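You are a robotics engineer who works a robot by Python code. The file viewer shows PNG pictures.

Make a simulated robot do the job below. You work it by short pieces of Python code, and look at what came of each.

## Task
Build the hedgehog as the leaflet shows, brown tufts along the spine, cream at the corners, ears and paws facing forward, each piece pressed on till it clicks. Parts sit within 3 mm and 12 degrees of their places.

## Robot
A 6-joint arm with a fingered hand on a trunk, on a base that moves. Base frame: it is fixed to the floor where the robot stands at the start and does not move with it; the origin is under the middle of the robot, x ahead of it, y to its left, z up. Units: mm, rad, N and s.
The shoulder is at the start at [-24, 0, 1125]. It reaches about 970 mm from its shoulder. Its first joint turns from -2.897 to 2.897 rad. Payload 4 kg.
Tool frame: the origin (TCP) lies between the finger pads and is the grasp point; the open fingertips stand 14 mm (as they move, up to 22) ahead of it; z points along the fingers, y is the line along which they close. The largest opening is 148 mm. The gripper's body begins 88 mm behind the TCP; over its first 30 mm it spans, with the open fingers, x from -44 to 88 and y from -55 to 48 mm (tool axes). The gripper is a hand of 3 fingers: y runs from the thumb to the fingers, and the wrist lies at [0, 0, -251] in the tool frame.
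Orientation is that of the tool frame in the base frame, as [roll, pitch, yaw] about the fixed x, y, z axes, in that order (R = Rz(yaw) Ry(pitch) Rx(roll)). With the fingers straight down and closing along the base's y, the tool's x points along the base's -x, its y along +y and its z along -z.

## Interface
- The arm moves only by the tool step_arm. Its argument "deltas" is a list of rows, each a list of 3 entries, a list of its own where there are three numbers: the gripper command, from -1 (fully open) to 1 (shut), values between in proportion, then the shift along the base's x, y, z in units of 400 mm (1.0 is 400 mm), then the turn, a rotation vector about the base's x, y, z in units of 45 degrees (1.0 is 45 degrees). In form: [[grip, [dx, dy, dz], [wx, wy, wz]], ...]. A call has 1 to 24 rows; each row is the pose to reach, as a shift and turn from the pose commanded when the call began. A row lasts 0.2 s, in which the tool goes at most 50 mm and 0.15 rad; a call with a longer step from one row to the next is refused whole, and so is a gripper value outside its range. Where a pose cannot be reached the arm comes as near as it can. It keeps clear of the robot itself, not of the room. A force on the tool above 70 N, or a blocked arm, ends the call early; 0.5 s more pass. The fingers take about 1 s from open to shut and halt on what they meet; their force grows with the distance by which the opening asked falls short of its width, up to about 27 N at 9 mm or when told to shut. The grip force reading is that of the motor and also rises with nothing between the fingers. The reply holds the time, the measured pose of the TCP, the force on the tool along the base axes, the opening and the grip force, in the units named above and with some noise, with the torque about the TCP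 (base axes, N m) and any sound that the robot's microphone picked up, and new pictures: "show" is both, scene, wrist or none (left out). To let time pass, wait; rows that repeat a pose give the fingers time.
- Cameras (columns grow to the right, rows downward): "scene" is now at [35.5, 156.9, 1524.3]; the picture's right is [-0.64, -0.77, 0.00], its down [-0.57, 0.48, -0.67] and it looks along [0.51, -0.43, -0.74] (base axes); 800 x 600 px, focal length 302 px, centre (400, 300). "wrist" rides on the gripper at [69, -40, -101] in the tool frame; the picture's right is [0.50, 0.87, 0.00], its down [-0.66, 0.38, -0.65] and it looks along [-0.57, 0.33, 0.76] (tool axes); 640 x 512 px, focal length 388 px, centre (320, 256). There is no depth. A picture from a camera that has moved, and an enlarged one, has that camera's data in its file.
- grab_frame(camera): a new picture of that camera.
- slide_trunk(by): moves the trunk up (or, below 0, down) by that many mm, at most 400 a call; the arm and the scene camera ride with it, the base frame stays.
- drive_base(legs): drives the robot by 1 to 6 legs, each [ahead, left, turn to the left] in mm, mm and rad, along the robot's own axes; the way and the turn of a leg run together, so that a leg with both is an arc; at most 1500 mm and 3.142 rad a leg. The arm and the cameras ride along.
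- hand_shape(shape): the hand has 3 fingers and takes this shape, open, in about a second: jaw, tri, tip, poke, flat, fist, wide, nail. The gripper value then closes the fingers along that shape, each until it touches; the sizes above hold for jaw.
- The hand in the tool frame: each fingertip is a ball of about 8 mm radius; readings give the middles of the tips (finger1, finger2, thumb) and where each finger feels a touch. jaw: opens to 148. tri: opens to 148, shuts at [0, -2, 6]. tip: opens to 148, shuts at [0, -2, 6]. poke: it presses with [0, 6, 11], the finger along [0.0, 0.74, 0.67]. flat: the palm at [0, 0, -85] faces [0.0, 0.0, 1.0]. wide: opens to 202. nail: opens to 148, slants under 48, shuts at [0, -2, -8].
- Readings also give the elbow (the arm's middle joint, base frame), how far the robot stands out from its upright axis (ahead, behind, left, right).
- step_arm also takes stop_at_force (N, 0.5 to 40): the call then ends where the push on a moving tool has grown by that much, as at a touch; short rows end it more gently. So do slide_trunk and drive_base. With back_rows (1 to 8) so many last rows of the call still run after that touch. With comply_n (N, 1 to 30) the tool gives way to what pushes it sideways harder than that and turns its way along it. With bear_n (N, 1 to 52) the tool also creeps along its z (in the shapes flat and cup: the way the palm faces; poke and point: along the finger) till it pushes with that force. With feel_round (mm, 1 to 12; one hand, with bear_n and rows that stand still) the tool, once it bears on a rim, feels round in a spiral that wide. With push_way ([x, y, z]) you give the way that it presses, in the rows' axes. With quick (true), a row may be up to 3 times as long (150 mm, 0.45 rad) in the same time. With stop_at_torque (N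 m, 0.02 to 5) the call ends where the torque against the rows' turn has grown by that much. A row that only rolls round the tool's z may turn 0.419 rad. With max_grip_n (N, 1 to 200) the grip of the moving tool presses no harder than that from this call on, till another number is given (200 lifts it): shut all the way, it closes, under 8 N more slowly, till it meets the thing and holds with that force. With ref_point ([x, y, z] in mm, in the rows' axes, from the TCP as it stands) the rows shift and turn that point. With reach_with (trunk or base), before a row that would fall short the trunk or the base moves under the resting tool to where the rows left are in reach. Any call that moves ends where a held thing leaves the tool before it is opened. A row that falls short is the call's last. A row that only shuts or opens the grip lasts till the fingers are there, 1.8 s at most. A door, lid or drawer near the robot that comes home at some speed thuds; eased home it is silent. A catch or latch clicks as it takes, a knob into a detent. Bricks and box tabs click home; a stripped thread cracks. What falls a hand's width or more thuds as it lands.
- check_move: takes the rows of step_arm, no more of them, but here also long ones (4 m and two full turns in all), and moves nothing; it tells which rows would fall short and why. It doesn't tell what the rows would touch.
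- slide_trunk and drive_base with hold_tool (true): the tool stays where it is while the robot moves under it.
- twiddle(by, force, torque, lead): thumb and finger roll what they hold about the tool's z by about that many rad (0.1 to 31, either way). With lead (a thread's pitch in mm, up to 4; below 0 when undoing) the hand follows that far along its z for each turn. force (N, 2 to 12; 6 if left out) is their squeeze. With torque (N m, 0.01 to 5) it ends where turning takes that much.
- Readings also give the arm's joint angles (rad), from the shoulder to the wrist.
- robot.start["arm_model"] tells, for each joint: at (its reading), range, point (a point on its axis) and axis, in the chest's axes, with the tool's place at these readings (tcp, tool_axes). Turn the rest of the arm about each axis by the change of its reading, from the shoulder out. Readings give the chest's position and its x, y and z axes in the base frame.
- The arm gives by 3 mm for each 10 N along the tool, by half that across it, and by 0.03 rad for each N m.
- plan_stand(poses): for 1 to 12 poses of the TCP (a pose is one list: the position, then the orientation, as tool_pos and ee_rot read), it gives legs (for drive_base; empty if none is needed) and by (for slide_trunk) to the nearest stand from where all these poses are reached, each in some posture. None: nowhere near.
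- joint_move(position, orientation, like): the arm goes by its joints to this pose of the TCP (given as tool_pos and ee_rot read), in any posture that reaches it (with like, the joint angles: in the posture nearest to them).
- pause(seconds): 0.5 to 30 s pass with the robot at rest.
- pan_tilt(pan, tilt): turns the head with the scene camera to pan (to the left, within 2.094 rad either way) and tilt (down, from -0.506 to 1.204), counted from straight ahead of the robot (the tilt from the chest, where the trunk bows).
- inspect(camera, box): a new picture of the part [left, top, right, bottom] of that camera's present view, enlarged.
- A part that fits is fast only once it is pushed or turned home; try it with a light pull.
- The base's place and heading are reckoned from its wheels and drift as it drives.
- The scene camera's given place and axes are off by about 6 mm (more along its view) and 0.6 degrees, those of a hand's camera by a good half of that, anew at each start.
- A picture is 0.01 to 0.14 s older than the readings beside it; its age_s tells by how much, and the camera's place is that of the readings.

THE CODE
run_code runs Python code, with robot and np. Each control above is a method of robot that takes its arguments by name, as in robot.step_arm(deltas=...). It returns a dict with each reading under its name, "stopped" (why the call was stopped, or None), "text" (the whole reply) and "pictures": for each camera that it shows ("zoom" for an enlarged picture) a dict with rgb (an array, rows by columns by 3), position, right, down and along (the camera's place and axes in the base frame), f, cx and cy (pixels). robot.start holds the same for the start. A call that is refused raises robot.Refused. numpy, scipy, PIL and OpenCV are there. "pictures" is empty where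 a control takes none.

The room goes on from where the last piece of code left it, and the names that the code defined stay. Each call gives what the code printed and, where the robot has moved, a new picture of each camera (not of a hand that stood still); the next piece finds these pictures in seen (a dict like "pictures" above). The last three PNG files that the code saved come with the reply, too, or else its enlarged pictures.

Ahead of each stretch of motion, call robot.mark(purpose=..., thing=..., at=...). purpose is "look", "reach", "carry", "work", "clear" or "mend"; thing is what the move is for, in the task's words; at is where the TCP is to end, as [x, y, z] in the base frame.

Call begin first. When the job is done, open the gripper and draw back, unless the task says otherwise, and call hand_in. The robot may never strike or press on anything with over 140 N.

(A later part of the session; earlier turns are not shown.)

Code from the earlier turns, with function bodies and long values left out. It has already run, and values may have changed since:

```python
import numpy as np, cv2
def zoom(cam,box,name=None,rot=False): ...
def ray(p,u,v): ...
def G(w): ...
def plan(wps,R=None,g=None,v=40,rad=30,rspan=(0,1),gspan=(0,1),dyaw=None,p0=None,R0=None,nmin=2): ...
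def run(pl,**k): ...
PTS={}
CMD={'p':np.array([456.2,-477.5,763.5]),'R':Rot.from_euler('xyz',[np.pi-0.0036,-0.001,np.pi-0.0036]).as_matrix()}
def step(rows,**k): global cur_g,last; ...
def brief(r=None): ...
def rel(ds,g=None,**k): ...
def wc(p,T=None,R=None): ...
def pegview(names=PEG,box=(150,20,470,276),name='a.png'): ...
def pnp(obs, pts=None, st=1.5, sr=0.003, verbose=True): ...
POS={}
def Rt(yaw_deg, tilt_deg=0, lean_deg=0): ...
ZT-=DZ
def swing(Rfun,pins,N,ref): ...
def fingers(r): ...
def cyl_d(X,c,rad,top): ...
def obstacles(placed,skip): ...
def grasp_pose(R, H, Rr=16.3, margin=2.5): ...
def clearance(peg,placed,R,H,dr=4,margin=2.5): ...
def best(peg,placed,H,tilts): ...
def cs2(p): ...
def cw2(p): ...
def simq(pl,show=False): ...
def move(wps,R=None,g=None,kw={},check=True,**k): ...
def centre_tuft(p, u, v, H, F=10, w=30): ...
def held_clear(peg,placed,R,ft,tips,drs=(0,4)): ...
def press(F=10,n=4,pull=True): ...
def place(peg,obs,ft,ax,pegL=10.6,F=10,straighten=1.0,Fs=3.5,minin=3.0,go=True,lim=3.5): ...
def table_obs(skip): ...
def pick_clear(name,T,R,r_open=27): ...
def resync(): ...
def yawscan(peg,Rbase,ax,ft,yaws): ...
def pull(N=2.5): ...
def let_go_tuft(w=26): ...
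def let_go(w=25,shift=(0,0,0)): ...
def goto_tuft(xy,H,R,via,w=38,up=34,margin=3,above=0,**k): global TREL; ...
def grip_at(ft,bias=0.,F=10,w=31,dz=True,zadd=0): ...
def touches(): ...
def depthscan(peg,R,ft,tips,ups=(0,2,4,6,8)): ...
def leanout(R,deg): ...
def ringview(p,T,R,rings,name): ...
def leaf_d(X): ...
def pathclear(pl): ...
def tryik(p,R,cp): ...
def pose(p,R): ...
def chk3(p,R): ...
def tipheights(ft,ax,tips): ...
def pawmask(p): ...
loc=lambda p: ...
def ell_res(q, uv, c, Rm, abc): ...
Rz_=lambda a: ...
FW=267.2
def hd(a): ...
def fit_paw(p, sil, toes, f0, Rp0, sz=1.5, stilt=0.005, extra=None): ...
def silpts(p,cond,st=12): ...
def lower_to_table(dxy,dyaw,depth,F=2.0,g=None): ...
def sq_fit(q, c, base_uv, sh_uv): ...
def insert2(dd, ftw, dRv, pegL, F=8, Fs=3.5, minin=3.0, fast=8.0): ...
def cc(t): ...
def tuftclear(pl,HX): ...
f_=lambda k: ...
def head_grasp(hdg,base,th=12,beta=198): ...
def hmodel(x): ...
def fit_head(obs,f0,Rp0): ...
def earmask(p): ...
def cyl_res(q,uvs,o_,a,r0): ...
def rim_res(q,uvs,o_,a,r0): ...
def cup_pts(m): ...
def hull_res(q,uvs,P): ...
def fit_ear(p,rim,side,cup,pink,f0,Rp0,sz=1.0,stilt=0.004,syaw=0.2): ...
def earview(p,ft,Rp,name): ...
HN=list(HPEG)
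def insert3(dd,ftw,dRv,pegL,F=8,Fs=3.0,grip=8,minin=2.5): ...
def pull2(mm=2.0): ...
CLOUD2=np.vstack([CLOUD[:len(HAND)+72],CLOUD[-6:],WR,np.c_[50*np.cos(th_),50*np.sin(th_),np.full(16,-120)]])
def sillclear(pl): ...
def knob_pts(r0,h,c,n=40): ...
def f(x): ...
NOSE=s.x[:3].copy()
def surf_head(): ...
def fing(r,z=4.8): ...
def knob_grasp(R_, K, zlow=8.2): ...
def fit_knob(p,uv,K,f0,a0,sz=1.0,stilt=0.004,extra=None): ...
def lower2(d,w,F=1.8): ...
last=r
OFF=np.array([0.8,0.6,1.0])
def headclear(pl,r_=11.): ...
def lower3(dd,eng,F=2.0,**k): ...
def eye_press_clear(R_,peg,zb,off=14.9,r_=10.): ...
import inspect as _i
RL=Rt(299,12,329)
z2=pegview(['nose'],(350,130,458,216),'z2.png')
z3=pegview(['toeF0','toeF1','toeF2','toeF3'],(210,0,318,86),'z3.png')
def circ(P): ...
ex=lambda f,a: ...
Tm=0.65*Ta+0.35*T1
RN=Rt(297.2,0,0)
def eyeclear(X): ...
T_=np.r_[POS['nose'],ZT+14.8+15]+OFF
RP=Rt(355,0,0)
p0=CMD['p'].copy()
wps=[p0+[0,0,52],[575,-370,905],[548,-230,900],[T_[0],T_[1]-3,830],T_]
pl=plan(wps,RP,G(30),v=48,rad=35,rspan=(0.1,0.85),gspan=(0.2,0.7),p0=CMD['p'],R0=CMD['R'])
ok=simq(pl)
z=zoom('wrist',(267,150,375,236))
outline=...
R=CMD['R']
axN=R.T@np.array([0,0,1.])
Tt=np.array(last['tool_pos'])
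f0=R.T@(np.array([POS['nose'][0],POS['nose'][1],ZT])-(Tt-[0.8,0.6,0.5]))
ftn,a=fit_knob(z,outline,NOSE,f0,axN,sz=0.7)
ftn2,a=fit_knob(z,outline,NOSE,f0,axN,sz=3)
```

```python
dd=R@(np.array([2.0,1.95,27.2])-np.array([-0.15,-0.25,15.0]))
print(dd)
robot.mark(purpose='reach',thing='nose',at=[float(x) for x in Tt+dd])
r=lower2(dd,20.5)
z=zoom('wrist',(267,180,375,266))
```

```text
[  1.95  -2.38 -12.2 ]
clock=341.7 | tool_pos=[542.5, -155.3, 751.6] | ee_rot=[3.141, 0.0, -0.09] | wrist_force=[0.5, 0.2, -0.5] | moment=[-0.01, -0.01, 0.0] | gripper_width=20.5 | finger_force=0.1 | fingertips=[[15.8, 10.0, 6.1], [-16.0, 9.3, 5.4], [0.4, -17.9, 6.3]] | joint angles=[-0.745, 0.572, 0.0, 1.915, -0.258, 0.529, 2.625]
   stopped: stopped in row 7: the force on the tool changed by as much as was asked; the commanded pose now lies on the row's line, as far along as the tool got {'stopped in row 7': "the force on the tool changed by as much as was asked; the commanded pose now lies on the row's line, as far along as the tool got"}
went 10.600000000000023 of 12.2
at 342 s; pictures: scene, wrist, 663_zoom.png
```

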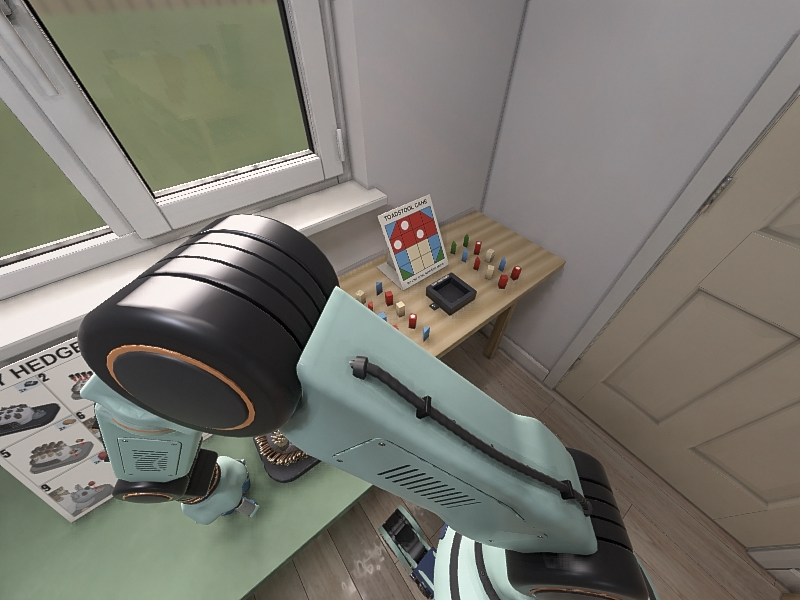

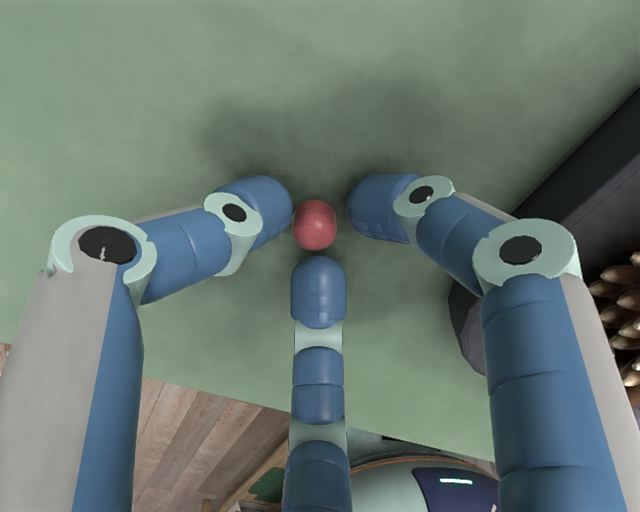

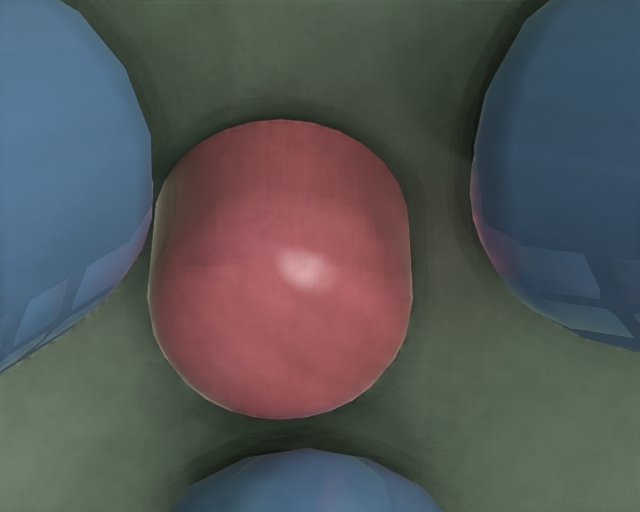

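```python
outline=[(280,119),(245,123),(210,136),(180,160),(160,190),(153,225),(149,270),(148,300),(158,345),(182,383),(225,410),(280,420),(335,410),(378,381),(402,343),(412,298),(411,250),(408,205),(398,178),(375,150),(345,132),(312,122)]
ftn,a=fit_knob(z,outline,NOSE,np.array([0,0,15.5]),axN,sz=0.7);print(R@ftn)
ftn2,a=fit_knob(z,outline,NOSE,np.array([0,0,15.5]),axN,sz=3);print(R@ftn2)
```

```text
foot [ 0.86 -2.25 15.55] exp [ 0.   0.  15.5] axis world [-0.  0.  1.] rms 0.72
[  1.05   2.16 -15.55]
foot [ 0.85 -2.24 15.57] exp [ 0.   0.  15.5] axis world [-0.  0.  1.] rms 0.72
[  1.04   2.16 -15.57]
at 342 s; pictures: none, as the robot has not moved
```

```python
d=R@np.array([0.8,-1.6,0.7])
rows=[[G(19),list(map(float,d/400)),[0,0,0]],[G(17),list(map(float,d/400)),[0,0,0]],[1.0,list(map(float,d/400)),[0,0,0]]]
r=step(rows,max_grip_n=4);brief()
z=zoom('wrist',(267,180,375,266))
```

```text
clock=343.0 | tool_pos=[543.4, -155.8, 752.5] | ee_rot=[3.141, 0.0, -0.09] | wrist_force=[0.0, -1.1, 1.5] | moment=[0.02, -0.02, 0.05] | gripper_width=11.6 | finger_force=3.6 | fingertips=[[10.7, 6.2, 6.6], [-11.1, 6.1, 5.6], [-0.5, -13.0, 6.8]] | joint angles=[-0.745, 0.572, 0.0, 1.909, -0.257, 0.532, 2.623]
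   stopped: None {'mean force': [0.23, -0.11, 0.6], 'touch': [[6.3, 4.1, 7.3], [-5.6, 2.9, 9.3], [-0.9, -7.6, 7.9]]}
at 343 s; pictures: scene, wrist, 666_zoom.png
```

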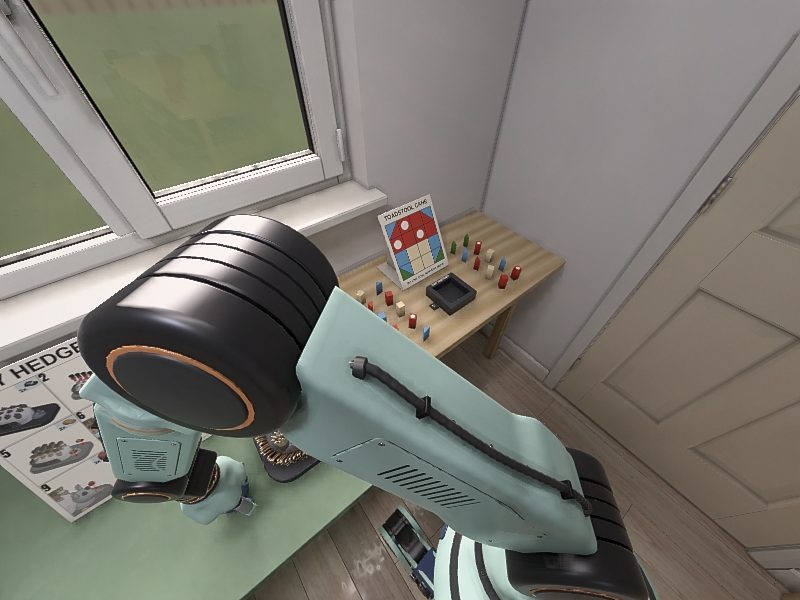

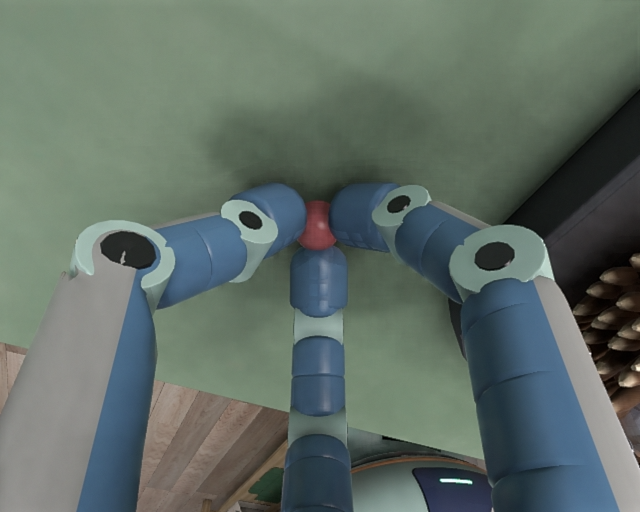

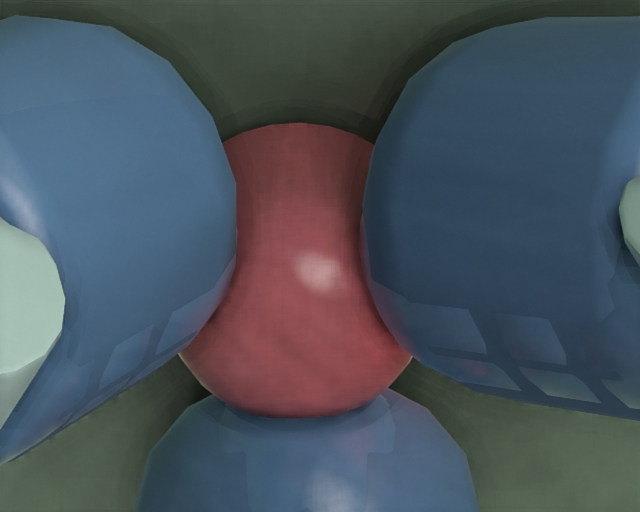

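```python
outl=[(225,140),(255,128),(298,122),(340,128),(372,143),(180,355),(192,374),(208,390),(392,385),(405,370),(412,357)]
ftn,a=fit_knob(z,outl,NOSE,np.array([0,-0.3,15.3]),axN,sz=0.5)
TH=PTS['nose']+[0,0,9]-RN@ftn+OFF
p0=CMD['p'].copy();print(p0,TH)
wps=[p0+[0,0,70],[548,-215,900],[570,-370,905],[TH[0]-1,TH[1]+8,895],TH]
pl=plan(wps,RN,None,v=46,rad=35,rspan=(0.08,0.82),p0=CMD['p'],R0=CMD['R'])
print(simq(pl));tuftclear(pl,CLOUD2);headclear(pl,13.)
print(np.array([p0+d for g,d,r_ in pl]).round(0))
```

```text
foot [ 0.61 -1.04 16.34] exp [ 0.  -0.3 15.3] axis world [0. 0. 1.] rms 0.73
[ 542.49 -155.11  750.9 ] [ 580.06 -478.73  832.68]
rows 15 max err 0.0 min|q6| 0.55 q4 max 2.21 q7 2.6 2.84 max step 0.12 end [0.   0.19 0.   2.21 0.   0.55 2.67]
True
tufts [53, 58, 59, 47, 33, 30, 27, 24, 23, 25, 48, 68, 65, 64, 64]
head [213.1, 213.6, 214.3, 208.4, 194.2, 174.0, 136.8, 101.1, 73.6, 50.8, 44.2, 40.9, 31.3, 21.3, 15.7]
[[ 542. -155.  759.]
 [ 542. -155.  776.]
 [ 543. -156.  802.]
 [ 544. -167.  834.]
 [ 546. -192.  869.]
 [ 550. -225.  896.]
 [ 555. -268.  902.]
 [ 562. -311.  903.]
 [ 568. -354.  904.]
 [ 572. -398.  902.]
 [ 576. -440.  898.]
 [ 579. -468.  881.]
 [ 580. -476.  857.]
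 [ 580. -478.  840.]
 [ 580. -479.  833.]]
at 343 s; pictures: none, as the robot has not moved
```

```python
pl=plan(wps,RN,None,v=46,rad=35,rspan=(0.18,0.88),p0=CMD['p'],R0=CMD['R'])
ok=simq(pl);tuftclear(pl,CLOUD2);assert ok
robot.mark(purpose='carry',thing='nose',at=[float(x) for x in TH-[0,0,15]])
r=run(pl,max_grip_n=2.5);brief()
z1=zoom('wrist',(267,160,375,246),'z1.png')
z=zoom('wrist',(267,180,375,266),'z0.png')
pv=pegview(HN+['toeN0','toeN1','toeN2','toeN3','toeF0','toeF1','toeF2','toeF3','N3t','M3t','F3t'],(120,40,470,320),'a.png')
```

```text
rows 15 max err 0.0 min|q6| 0.55 q4 max 2.21 q7 2.56 2.73 max step 0.12 end [0.   0.19 0.   2.21 0.   0.55 2.67]
tufts [53, 58, 61, 52, 35, 30, 26, 23, 23, 25, 47, 68, 65, 64, 64]
clock=346.5 | tool_pos=[579.7, -477.7, 833.5] | ee_rot=[3.139, 0.0, -1.1] | wrist_force=[-0.7, -1.2, -0.7] | moment=[-0.01, 0.01, 0.0] | gripper_width=10.5 | finger_force=2.2 | fingertips=[[11.9, 6.3, 6.4], [-11.1, 6.1, 5.6], [-0.5, -13.0, 6.8]] | joint angles=[0.0, 0.194, 0.0, 2.206, -0.003, 0.555, 2.679]
   stopped: None {'touch': [[6.2, 2.6, 8.9], [-5.4, 3.1, 10.0], [1.3, -7.9, 7.2]]}
at 346 s; pictures: scene, wrist, z1.png, z0.png, a.png
```

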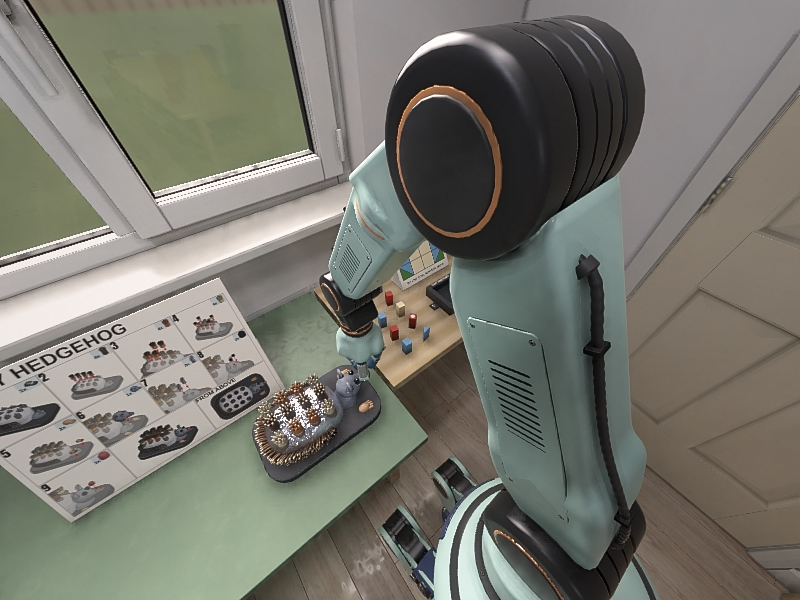

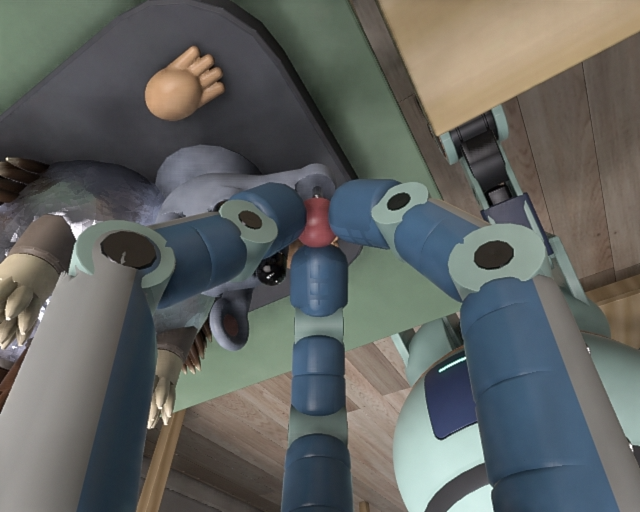

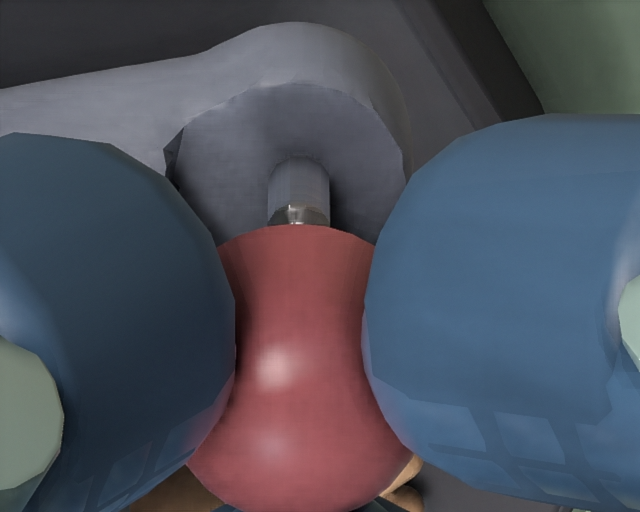

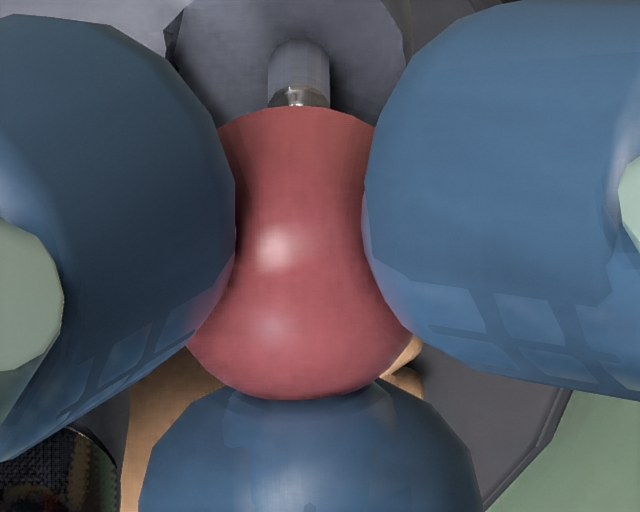

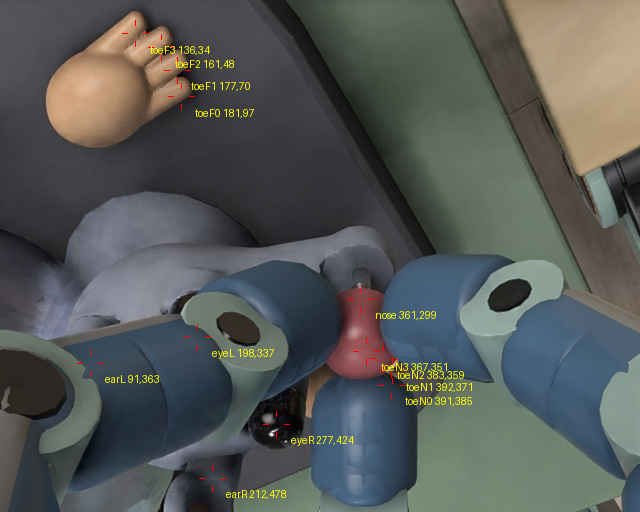

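```python
zA=z1;zB=z
z3b=pegview(['toeF0','toeF1','toeF2','toeF3'],(135,35,243,121),'z3.png')
z4b=pegview(['F3t'],(0,270,108,356),'z4.png')
z5b=pegview(['N3t'],(110,350,218,436),'z5.png')
```

```text
at 346 s; pictures: z3.png, z4.png, z5.png
```

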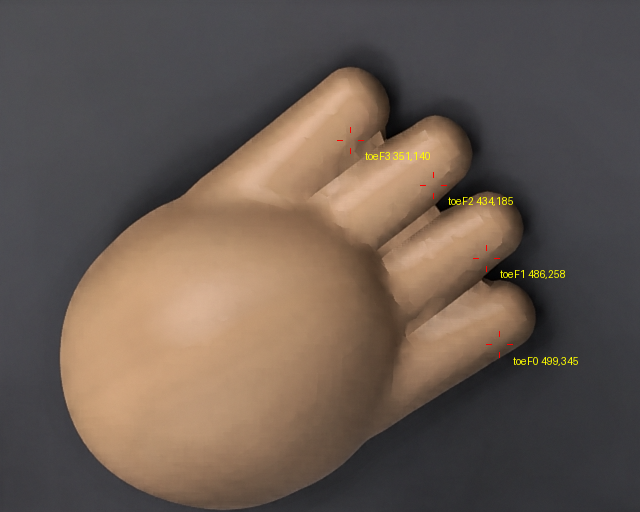

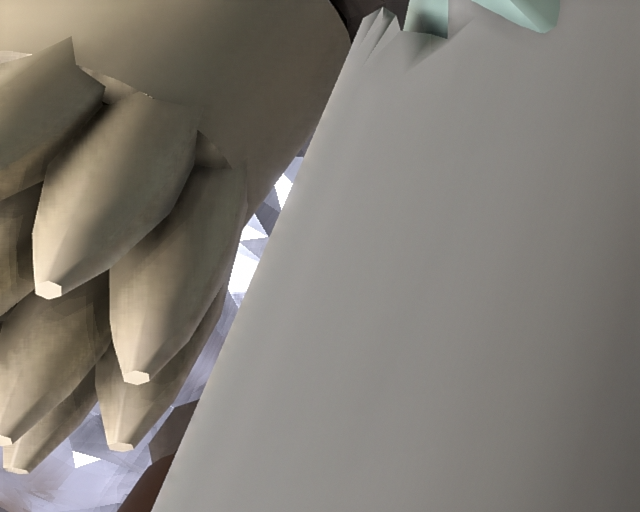

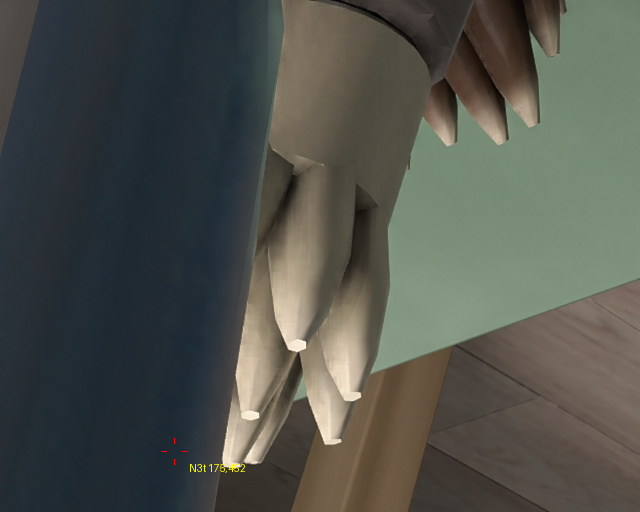

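```python
# calibrate the peg's visible edges from the earlier picture z2
q2=wc(z2,Tm,RL)
tipo,tipd=ray(q2,312,276);tip=tipo+tipd*(806.35-tipo[2])/tipd[2];print('tip by z2',tip)
uc=(q2['position']-tip);uc[2]=0;uc/=np.linalg.norm(uc)
dist=(tip-q2['position'])@q2['along'];rp=31*dist/q2['f'];print('rp',rp)
def zon(q,uv,P):
    o,d=ray(q,*uv);t=((P[:2]-o[:2])@d[:2])/(d[:2]@d[:2]);return (o+t*d)[2]
zb=zon(q2,(300,179),tip+rp*uc);zc=zon(q2,(309,239),tip+rp*uc);print('zb,zc',zb,zc)
qz=wc(z3,Tm,RL);P2=dict(PTS)
for i,uv in enumerate([(512,256),(513,160),(470,77),(388,25)]):
    o,d=ray(qz,*uv);P2['toeF%d'%i]=o+d*(759.6-o[2])/d[2]
qn=wc(zA,CMD['p']-OFF,CMD['R']);u2=qn['position']-tip;u2[2]=0;u2/=np.linalg.norm(u2)
P2['pb']=np.r_[(tip+rp*u2)[:2],zb];P2['pc']=np.r_[(tip+rp*u2)[:2],zc]
obsN=[(zA,{'pb':(298,156),'pc':(298,205)}),(z3b,{'toeF0':(501,315),'toeF1':(488,228),'toeF2':(436,152),'toeF3':(352,104)})]
TN,RNf=pnp(obsN,P2);print(TN,last['tool_pos'])
TN1,_=pnp(obsN[:1],P2);print(TN1)
outl=[(220,126),(255,112),(298,106),(340,111),(373,126),(188,346),(205,368),(222,381),(380,377),(398,360),(412,338)]
ex=lambda f,a:((f+8*a)[:2]-np.array([0.3,-0.7]))/0.4
f1,a1=fit_knob(zB,outl,NOSE,np.array([0.3,-0.7,18]),axN,sz=1.5,stilt=0.03,extra=ex)
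for T in (TN,TN1): print('dd',tip-(T+CMD['R']@f1))
```

```text
tip by z2 [ 580.48 -479.49  806.35]
rp 1.9692741645124265
zb,zc 799.292976076267 805.102620175109
pnp dT [-0.36  0.04  1.45] dR [-1.99 -0.35 -3.05] res px [ 0.4   1.21 -0.35 -0.   -1.82 -0.33 -1.14 -2.52  0.18 -1.07  2.62  2.64]
[ 578.9  -479.3   833.13] [579.7, -477.7, 833.5]
pnp dT [-0.89  0.34  0.43] dR [-0.04  0.28 -0.  ] res px [ 0.45  0.39 -0.43 -0.32]
[ 578.36 -479.    832.11]
foot [ 0.34 -0.93 18.58] exp [ 0.3 -0.7 18. ] axis world [-0.01 -0.    1.  ] rms 0.37
dd [ 0.6  -0.31 -8.2 ]
dd [ 1.13 -0.61 -7.18]
at 346 s; pictures: none, as the robot has not moved
```

```python
dd=np.array([0.6,-0.3,-8.1])
robot.mark(purpose='carry',thing='nose',at=[float(x) for x in CMD['p']+dd-[0,0,6]])
r=lower3(dd,6.0)
z1=zoom('wrist',(267,160,375,246),'z1.png')
```

```text
clock=348.5 | tool_pos=[580.9, -479.2, 820.3] | ee_rot=[3.139, 0.0, -1.1] | wrist_force=[-0.1, 0.1, 1.6] | moment=[-0.01, 0.0, 0.0] | gripper_width=10.3 | finger_force=2.2 | fingertips=[[11.5, 5.8, 6.3], [-11.1, 6.1, 5.6], [-0.5, -13.0, 6.8]] | joint angles=[0.002, 0.227, 0.0, 2.21, -0.003, 0.518, 2.677]
   stopped: stopped in row 6: the force on the tool changed by as much as was asked; the commanded pose now lies on the row's line, as far along as the tool got {'touch': [[6.8, 4.1, 8.8], [-6.1, 2.9, 8.7], [-0.3, -7.5, 9.1]], 'stopped in row 6': "the force on the tool changed by as much as was asked; the commanded pose now lies on the row's line, as far along as the tool got"}
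went 13.2 gap 8.1
at 349 s; pictures: scene, wrist, z1.png
```

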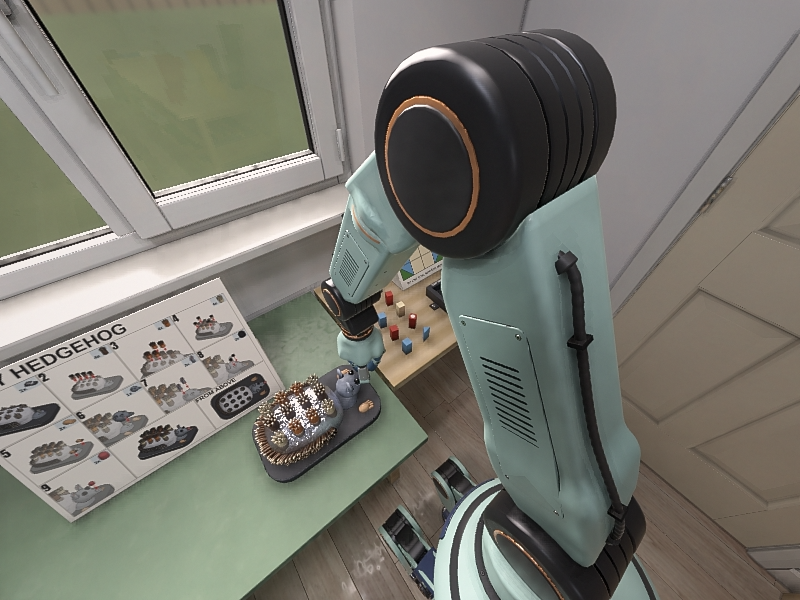

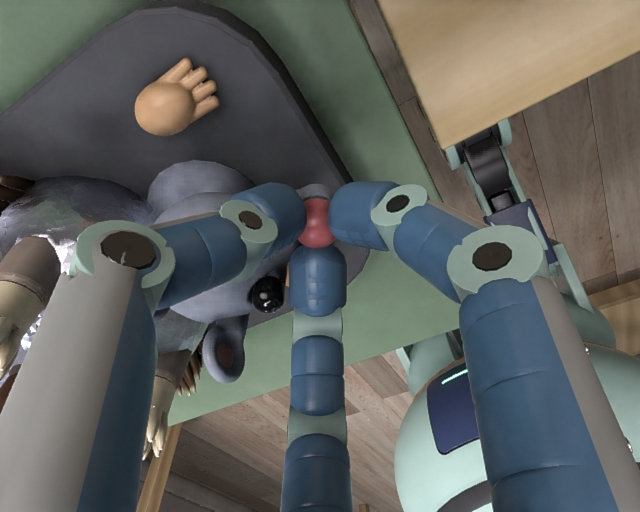

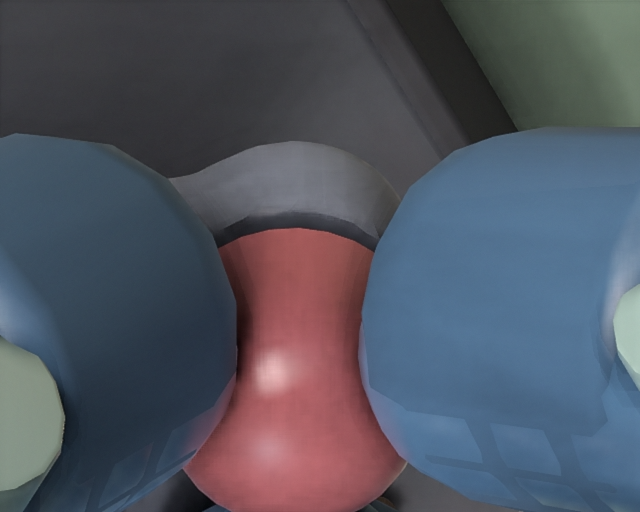

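```python
robot.mark(purpose='work',thing='nose',at=[float(x) for x in CMD['p']-[0,0,2.5]])
xy=CMD['p'][:2].copy();Rk=CMD['R'].copy()
r=rel([[0,0,0]]*4,g=1.0,bear_n=10,push_way=[0,0,-1],max_grip_n=8);brief()
CMD['R']=Rk
z1=zoom('wrist',(267,160,375,246),'z1.png')
```

```text
clock=349.6 | tool_pos=[581.3, -479.3, 817.1] | ee_rot=[3.141, -0.002, -1.098] | wrist_force=[-0.6, -0.7, 7.8] | moment=[-0.02, 0.01, 0.04] | gripper_width=12.8 | finger_force=5.4 | fingertips=[[9.9, 6.3, 4.6], [-10.6, 6.2, 5.1], [-0.1, -13.1, 5.2]] | joint angles=[0.002, 0.234, 0.0, 2.211, -0.002, 0.51, 2.676]
   stopped: None {'mean force': [-0.19, -0.15, 5.37], 'touch': [[6.2, 3.7, 7.4], [-7.1, 2.7, 8.6], [-0.2, -8.3, 8.3]], 'heard': 'snap'}
at 350 s; pictures: scene, wrist, z1.png
```

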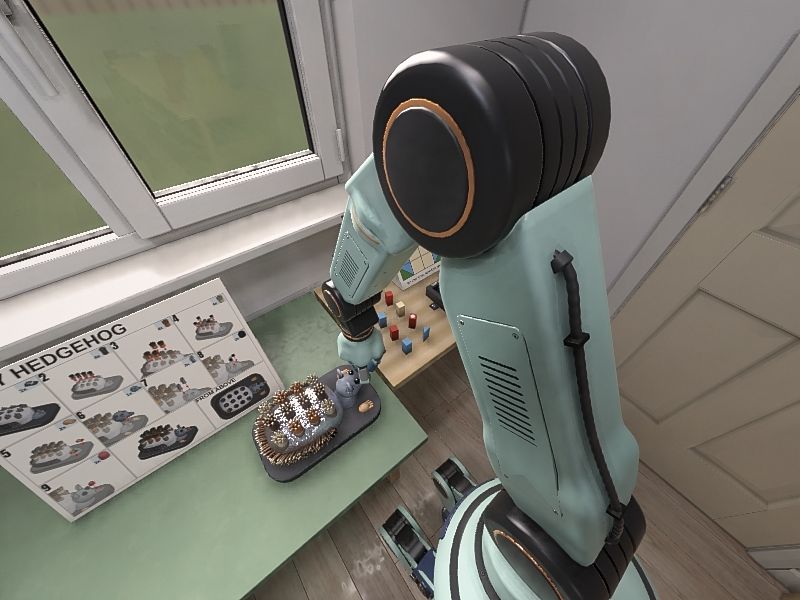

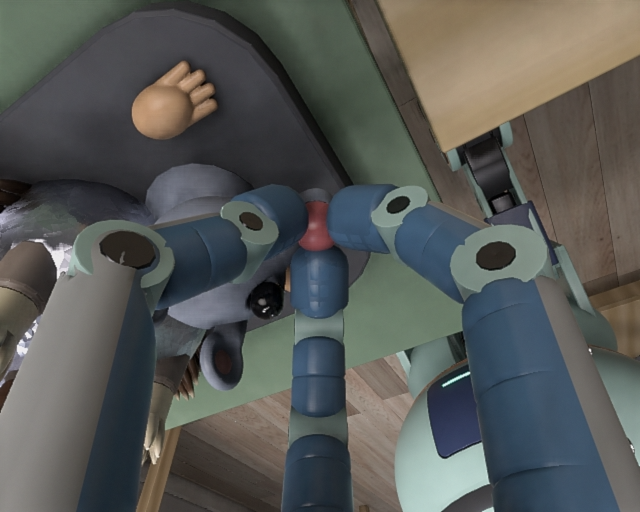

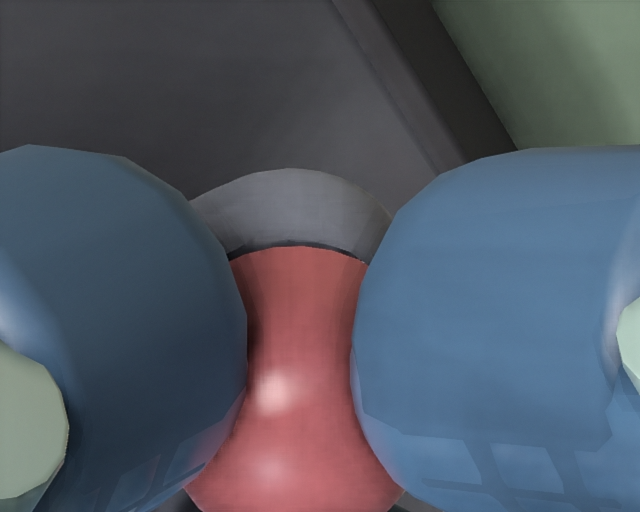

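```python
robot.mark(purpose='work',thing='nose',at=[float(x) for x in CMD['p']+[0,0,4]])
r=rel([[0,0,2.5],[0,0,4.5],[0,0,4.5],[0,0,4.5]]);brief()
z1=zoom('wrist',(267,160,375,246),'z1.png')
```

```text
clock=350.7 | tool_pos=[581.3, -478.9, 818.6] | ee_rot=[3.139, 0.0, -1.098] | wrist_force=[-0.4, -0.3, 1.3] | moment=[0.03, 0.02, 0.0] | gripper_width=12.7 | finger_force=4.7 | fingertips=[[9.9, 6.3, 4.6], [-10.6, 6.2, 5.1], [-0.1, -13.1, 5.2]] | joint angles=[0.002, 0.23, 0.0, 2.21, -0.002, 0.515, 2.676]
   stopped: None {'mean force': [-0.26, -0.31, 0.89], 'touch': [[5.2, 2.0, 7.0], [-7.6, 1.9, 9.1], [-0.1, -7.4, 8.2]]}
at 351 s; pictures: scene, wrist, z1.png
```

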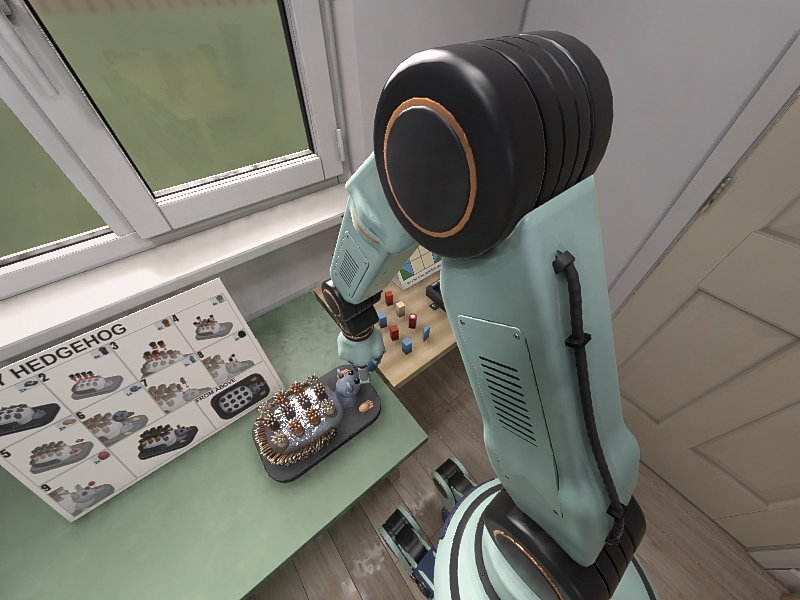

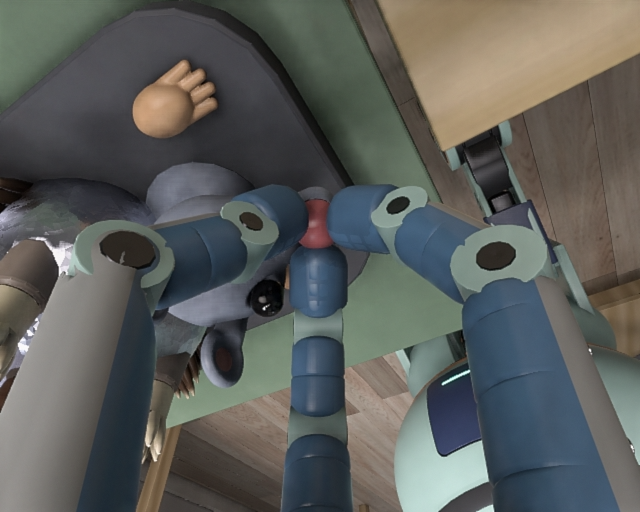

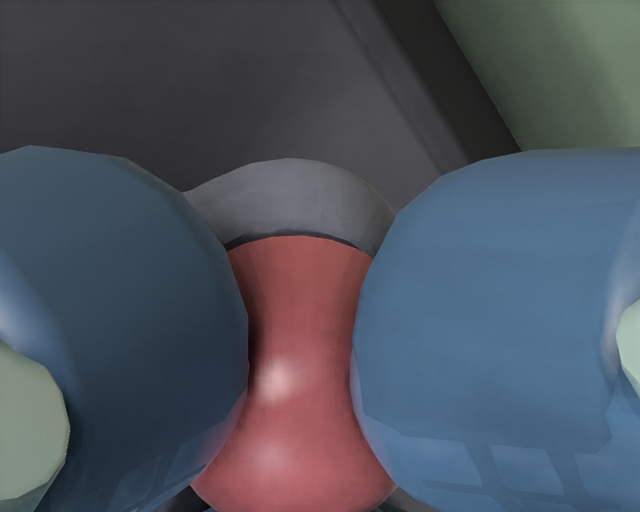

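```python
r=rel([[0,0,1.5],[0,0,2.8],[0,0,2.8],[0,0,2.8]]);brief()
z1=zoom('wrist',(267,160,375,246),'z1.png')
```

```text
clock=351.8 | tool_pos=[580.5, -478.8, 819.9] | ee_rot=[3.139, 0.0, -1.098] | wrist_force=[-0.7, -0.1, -1.4] | moment=[-0.02, 0.01, 0.02] | gripper_width=11.9 | finger_force=5.0 | fingertips=[[9.5, 5.2, 4.9], [-9.8, 5.2, 5.0], [-0.2, -12.5, 4.4]] | joint angles=[0.002, 0.225, 0.0, 2.21, -0.003, 0.52, 2.677]
   stopped: None {'mean force': [-0.37, -0.22, -1.87], 'touch': [[5.1, 2.7, 7.3], [-5.4, 2.1, 7.9], [1.1, -5.6, 7.3]]}
at 352 s; pictures: scene, wrist, z1.png
```

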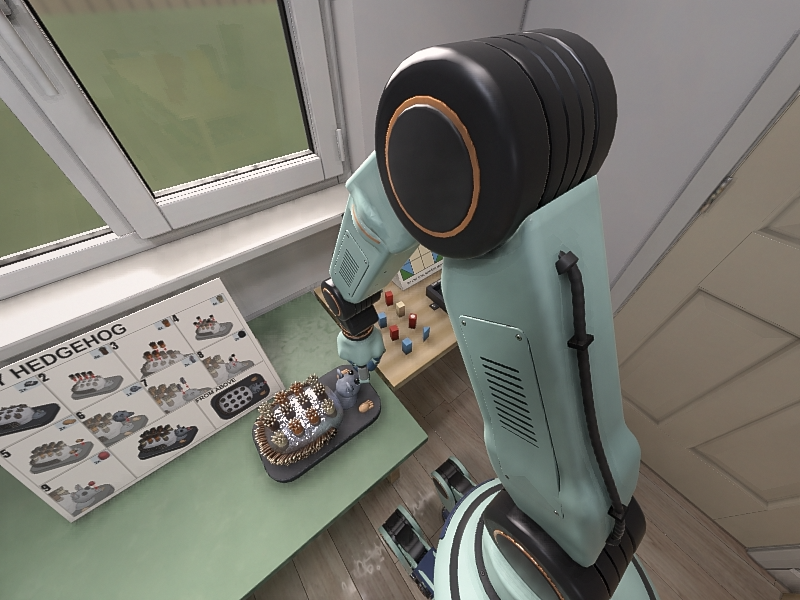

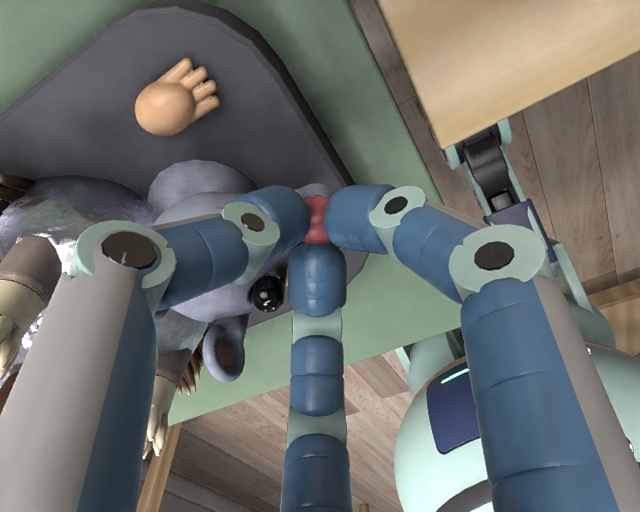

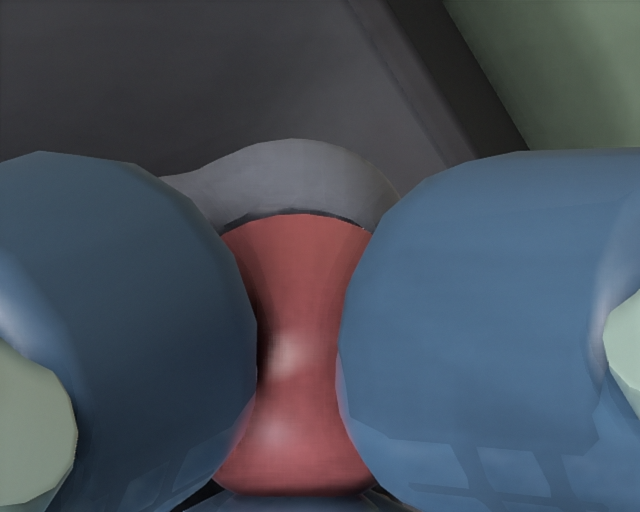

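```python
p0=CMD['p'].copy()
robot.mark(purpose='clear',thing='nose',at=[float(x) for x in p0+[-25,-10,175]])
zs=[1,6,16,34,62,96,128,153,168,174,175]
ws=[17,21,24,26,32,50,80,112,138,148,148]
rows=[[G(w),[float(-25*max(0,(z_-34)/141)/400),float(-10*max(0,(z_-34)/141)/400),float(z_/400)],[0,0,0]] for z_,w in zip(zs,ws)]
r=step(rows,max_grip_n=200);brief()
za=zoom('scene',(235,350,405,490),'s1.png')
zb_=zoom('wrist',(60,30,460,350),'w1.png')
```

```text
clock=354.5 | tool_pos=[556.0, -488.7, 996.7] | ee_rot=[3.139, 0.0, -1.1] | wrist_force=[0.3, 0.1, 0.0] | moment=[0.01, 0.02, 0.02] | gripper_width=147.3 | finger_force=0.0 | fingertips=[[70.9, 40.8, 6.0], [-71.2, 41.0, 5.8], [-0.1, -81.9, 6.0]] | joint angles=[0.033, -0.152, 0.0, 2.093, 0.005, 1.014, 2.641]
at 354 s; pictures: scene, wrist, s1.png, w1.png
```

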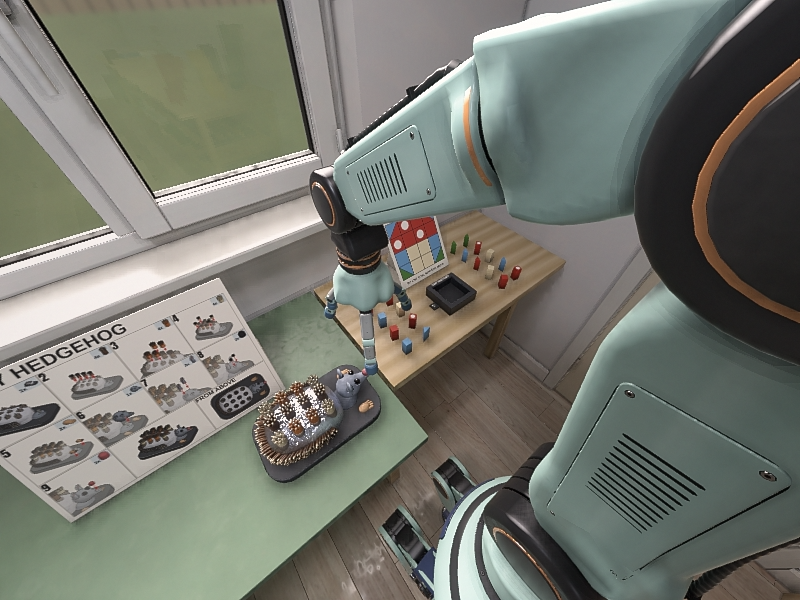

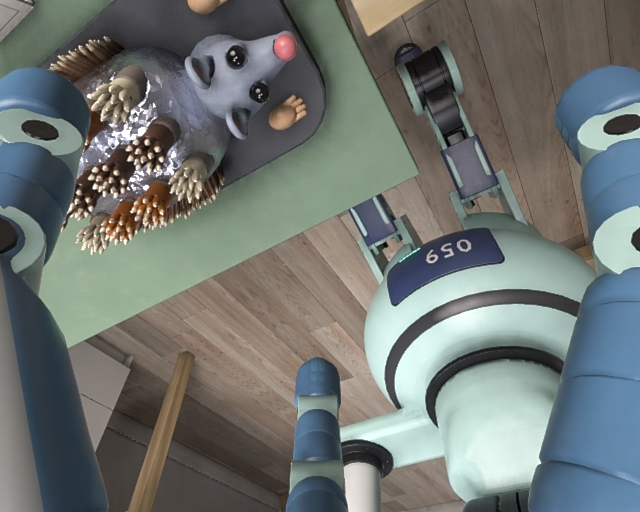

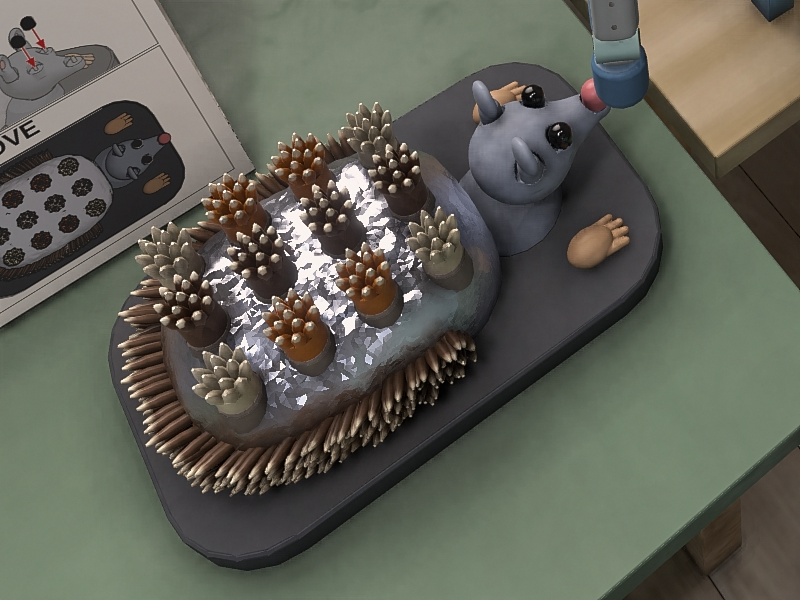

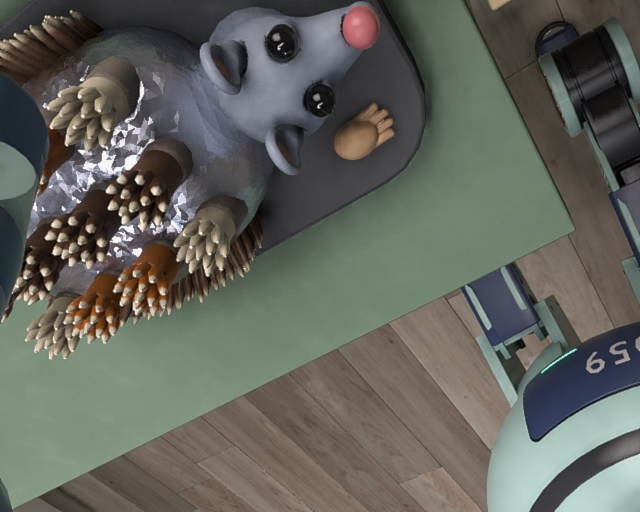

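```python
zh=zoom('wrist',(160,0,340,144),'h1.png')
zl=zoom('scene',(195,360,290,431),'h2.png')
zl2=zoom('scene',(0,270,300,530),'h3.png')
```

```text
at 354 s; pictures: h1.png, h2.png, h3.png
```

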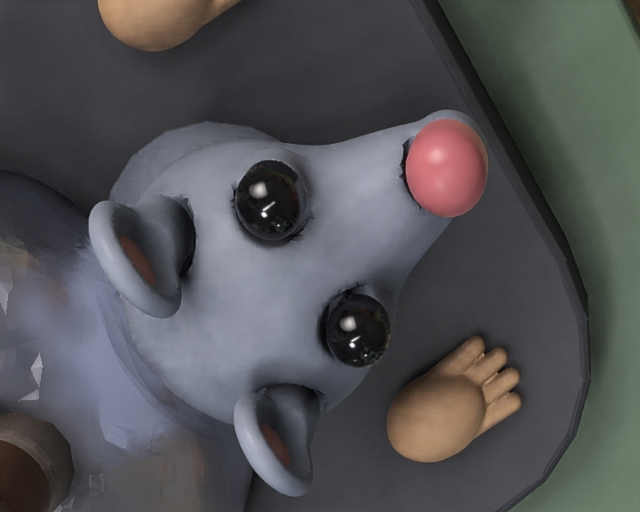

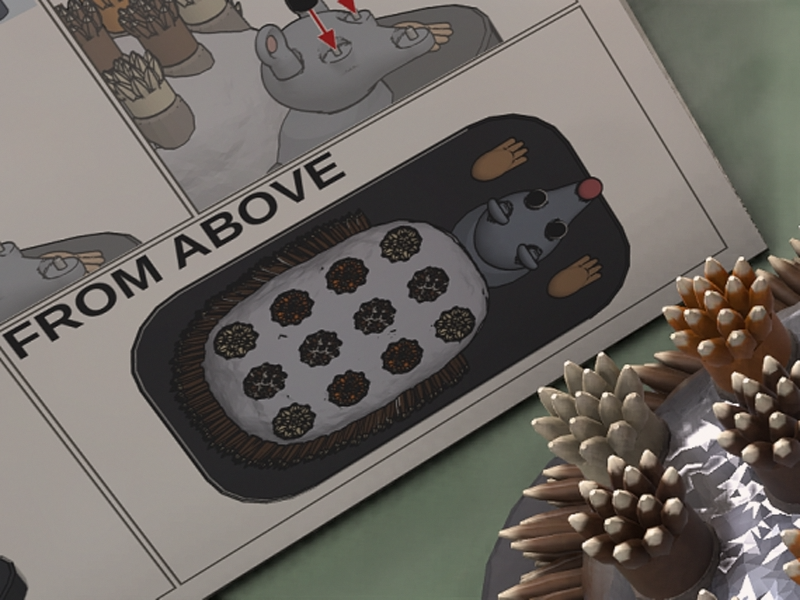

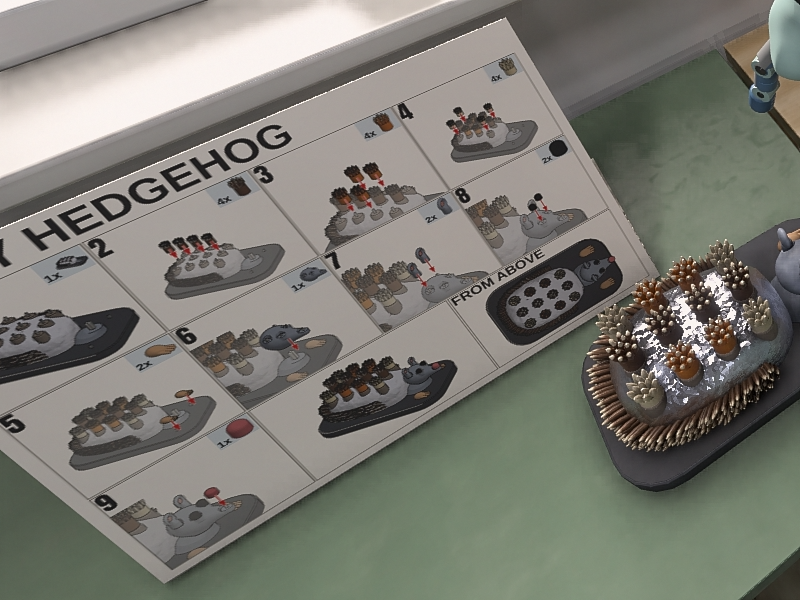

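```python
q=wc(zh,np.array(last['tool_pos'])-[0.8,0.6,0.5],CMD['R'])
def at(uv,z_):
    o,d=ray(q,*uv);return o+d*(z_-o[2])/d[2]
for n,(a_,b_) in {'earL':((106,207),(168,308)),'earR':((250,399),(298,487))}.items():
    A,B=at(a_,829),at(b_,829);v=A-B;print(n,(A+B)[:2]/2,np.linalg.norm(v),'faces',(np.degrees(np.arctan2(v[1],v[0]))-90)%360)
t0,t3=at((513,402),759.6),at((476,346),759.6);v=t3-t0;print('paw N faces',(np.degrees(np.arctan2(v[1],v[0]))-90)%360,t0,t3)
eL,eR,no=at((271,203),815.5),at((357,331),815.5),at((447,168),807.5);print(eL,eR,no);v=no-(eL+eR)/2;print('head',np.degrees(np.arctan2(v[1],v[0]))%360,'FW',FW)
```

```text
earL [ 603.4  -427.99] 18.627918506891145 faces 261.3358697779209
earR [ 564.12 -426.17] 18.882854713128626 faces 258.60666057180345
paw N faces 269.4298177569735 [ 525.47 -453.21  759.6 ] [ 541.11 -453.36  759.6 ]
[ 596.11 -450.07  815.5 ] [ 569.6  -449.03  815.5 ] [ 582.1  -479.18  807.5 ]
head 268.531132423818 FW 267.2
at 354 s; pictures: none, as the robot has not moved
```

```python
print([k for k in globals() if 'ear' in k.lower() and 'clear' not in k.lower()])
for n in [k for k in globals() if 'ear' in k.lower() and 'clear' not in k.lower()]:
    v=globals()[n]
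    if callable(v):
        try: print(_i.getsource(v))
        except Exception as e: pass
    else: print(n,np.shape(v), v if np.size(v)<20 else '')
ze1=zoom('wrist',(170,40,240,96),'e1.png')
ze2=zoom('wrist',(205,95,275,151),'e2.png')
ze3=zoom('scene',(326,361,366,391),'e3.png')
```

```text
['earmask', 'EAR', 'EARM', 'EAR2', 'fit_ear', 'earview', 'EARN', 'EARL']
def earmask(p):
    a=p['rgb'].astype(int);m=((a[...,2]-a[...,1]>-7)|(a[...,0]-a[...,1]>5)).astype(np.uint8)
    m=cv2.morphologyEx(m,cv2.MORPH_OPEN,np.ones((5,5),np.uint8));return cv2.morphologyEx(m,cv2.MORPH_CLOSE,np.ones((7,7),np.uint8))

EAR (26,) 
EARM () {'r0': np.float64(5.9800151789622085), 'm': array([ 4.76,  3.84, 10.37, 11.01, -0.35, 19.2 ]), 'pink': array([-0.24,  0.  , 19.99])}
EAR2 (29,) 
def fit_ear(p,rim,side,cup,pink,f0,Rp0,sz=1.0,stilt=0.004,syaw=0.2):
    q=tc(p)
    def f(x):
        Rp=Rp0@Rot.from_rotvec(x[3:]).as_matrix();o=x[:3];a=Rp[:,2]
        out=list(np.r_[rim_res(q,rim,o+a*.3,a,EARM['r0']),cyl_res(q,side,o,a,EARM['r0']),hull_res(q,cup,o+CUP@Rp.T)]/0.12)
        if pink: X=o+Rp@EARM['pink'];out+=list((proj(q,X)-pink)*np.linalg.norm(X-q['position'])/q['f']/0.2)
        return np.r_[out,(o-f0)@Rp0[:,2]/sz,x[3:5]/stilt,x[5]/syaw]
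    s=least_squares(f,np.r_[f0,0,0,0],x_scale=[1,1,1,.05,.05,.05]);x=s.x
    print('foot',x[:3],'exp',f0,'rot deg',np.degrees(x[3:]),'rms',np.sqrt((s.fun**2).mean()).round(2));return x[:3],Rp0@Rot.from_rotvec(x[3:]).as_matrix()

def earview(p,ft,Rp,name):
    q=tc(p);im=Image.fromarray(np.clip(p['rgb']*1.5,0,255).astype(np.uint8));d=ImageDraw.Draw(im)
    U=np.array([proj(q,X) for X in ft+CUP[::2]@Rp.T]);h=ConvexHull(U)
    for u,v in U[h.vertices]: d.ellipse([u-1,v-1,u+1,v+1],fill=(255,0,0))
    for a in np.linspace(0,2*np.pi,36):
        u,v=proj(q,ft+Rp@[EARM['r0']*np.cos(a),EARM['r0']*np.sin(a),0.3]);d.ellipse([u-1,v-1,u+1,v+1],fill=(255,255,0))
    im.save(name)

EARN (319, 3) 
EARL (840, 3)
at 354 s; pictures: e1.png, e2.png, e3.png
```

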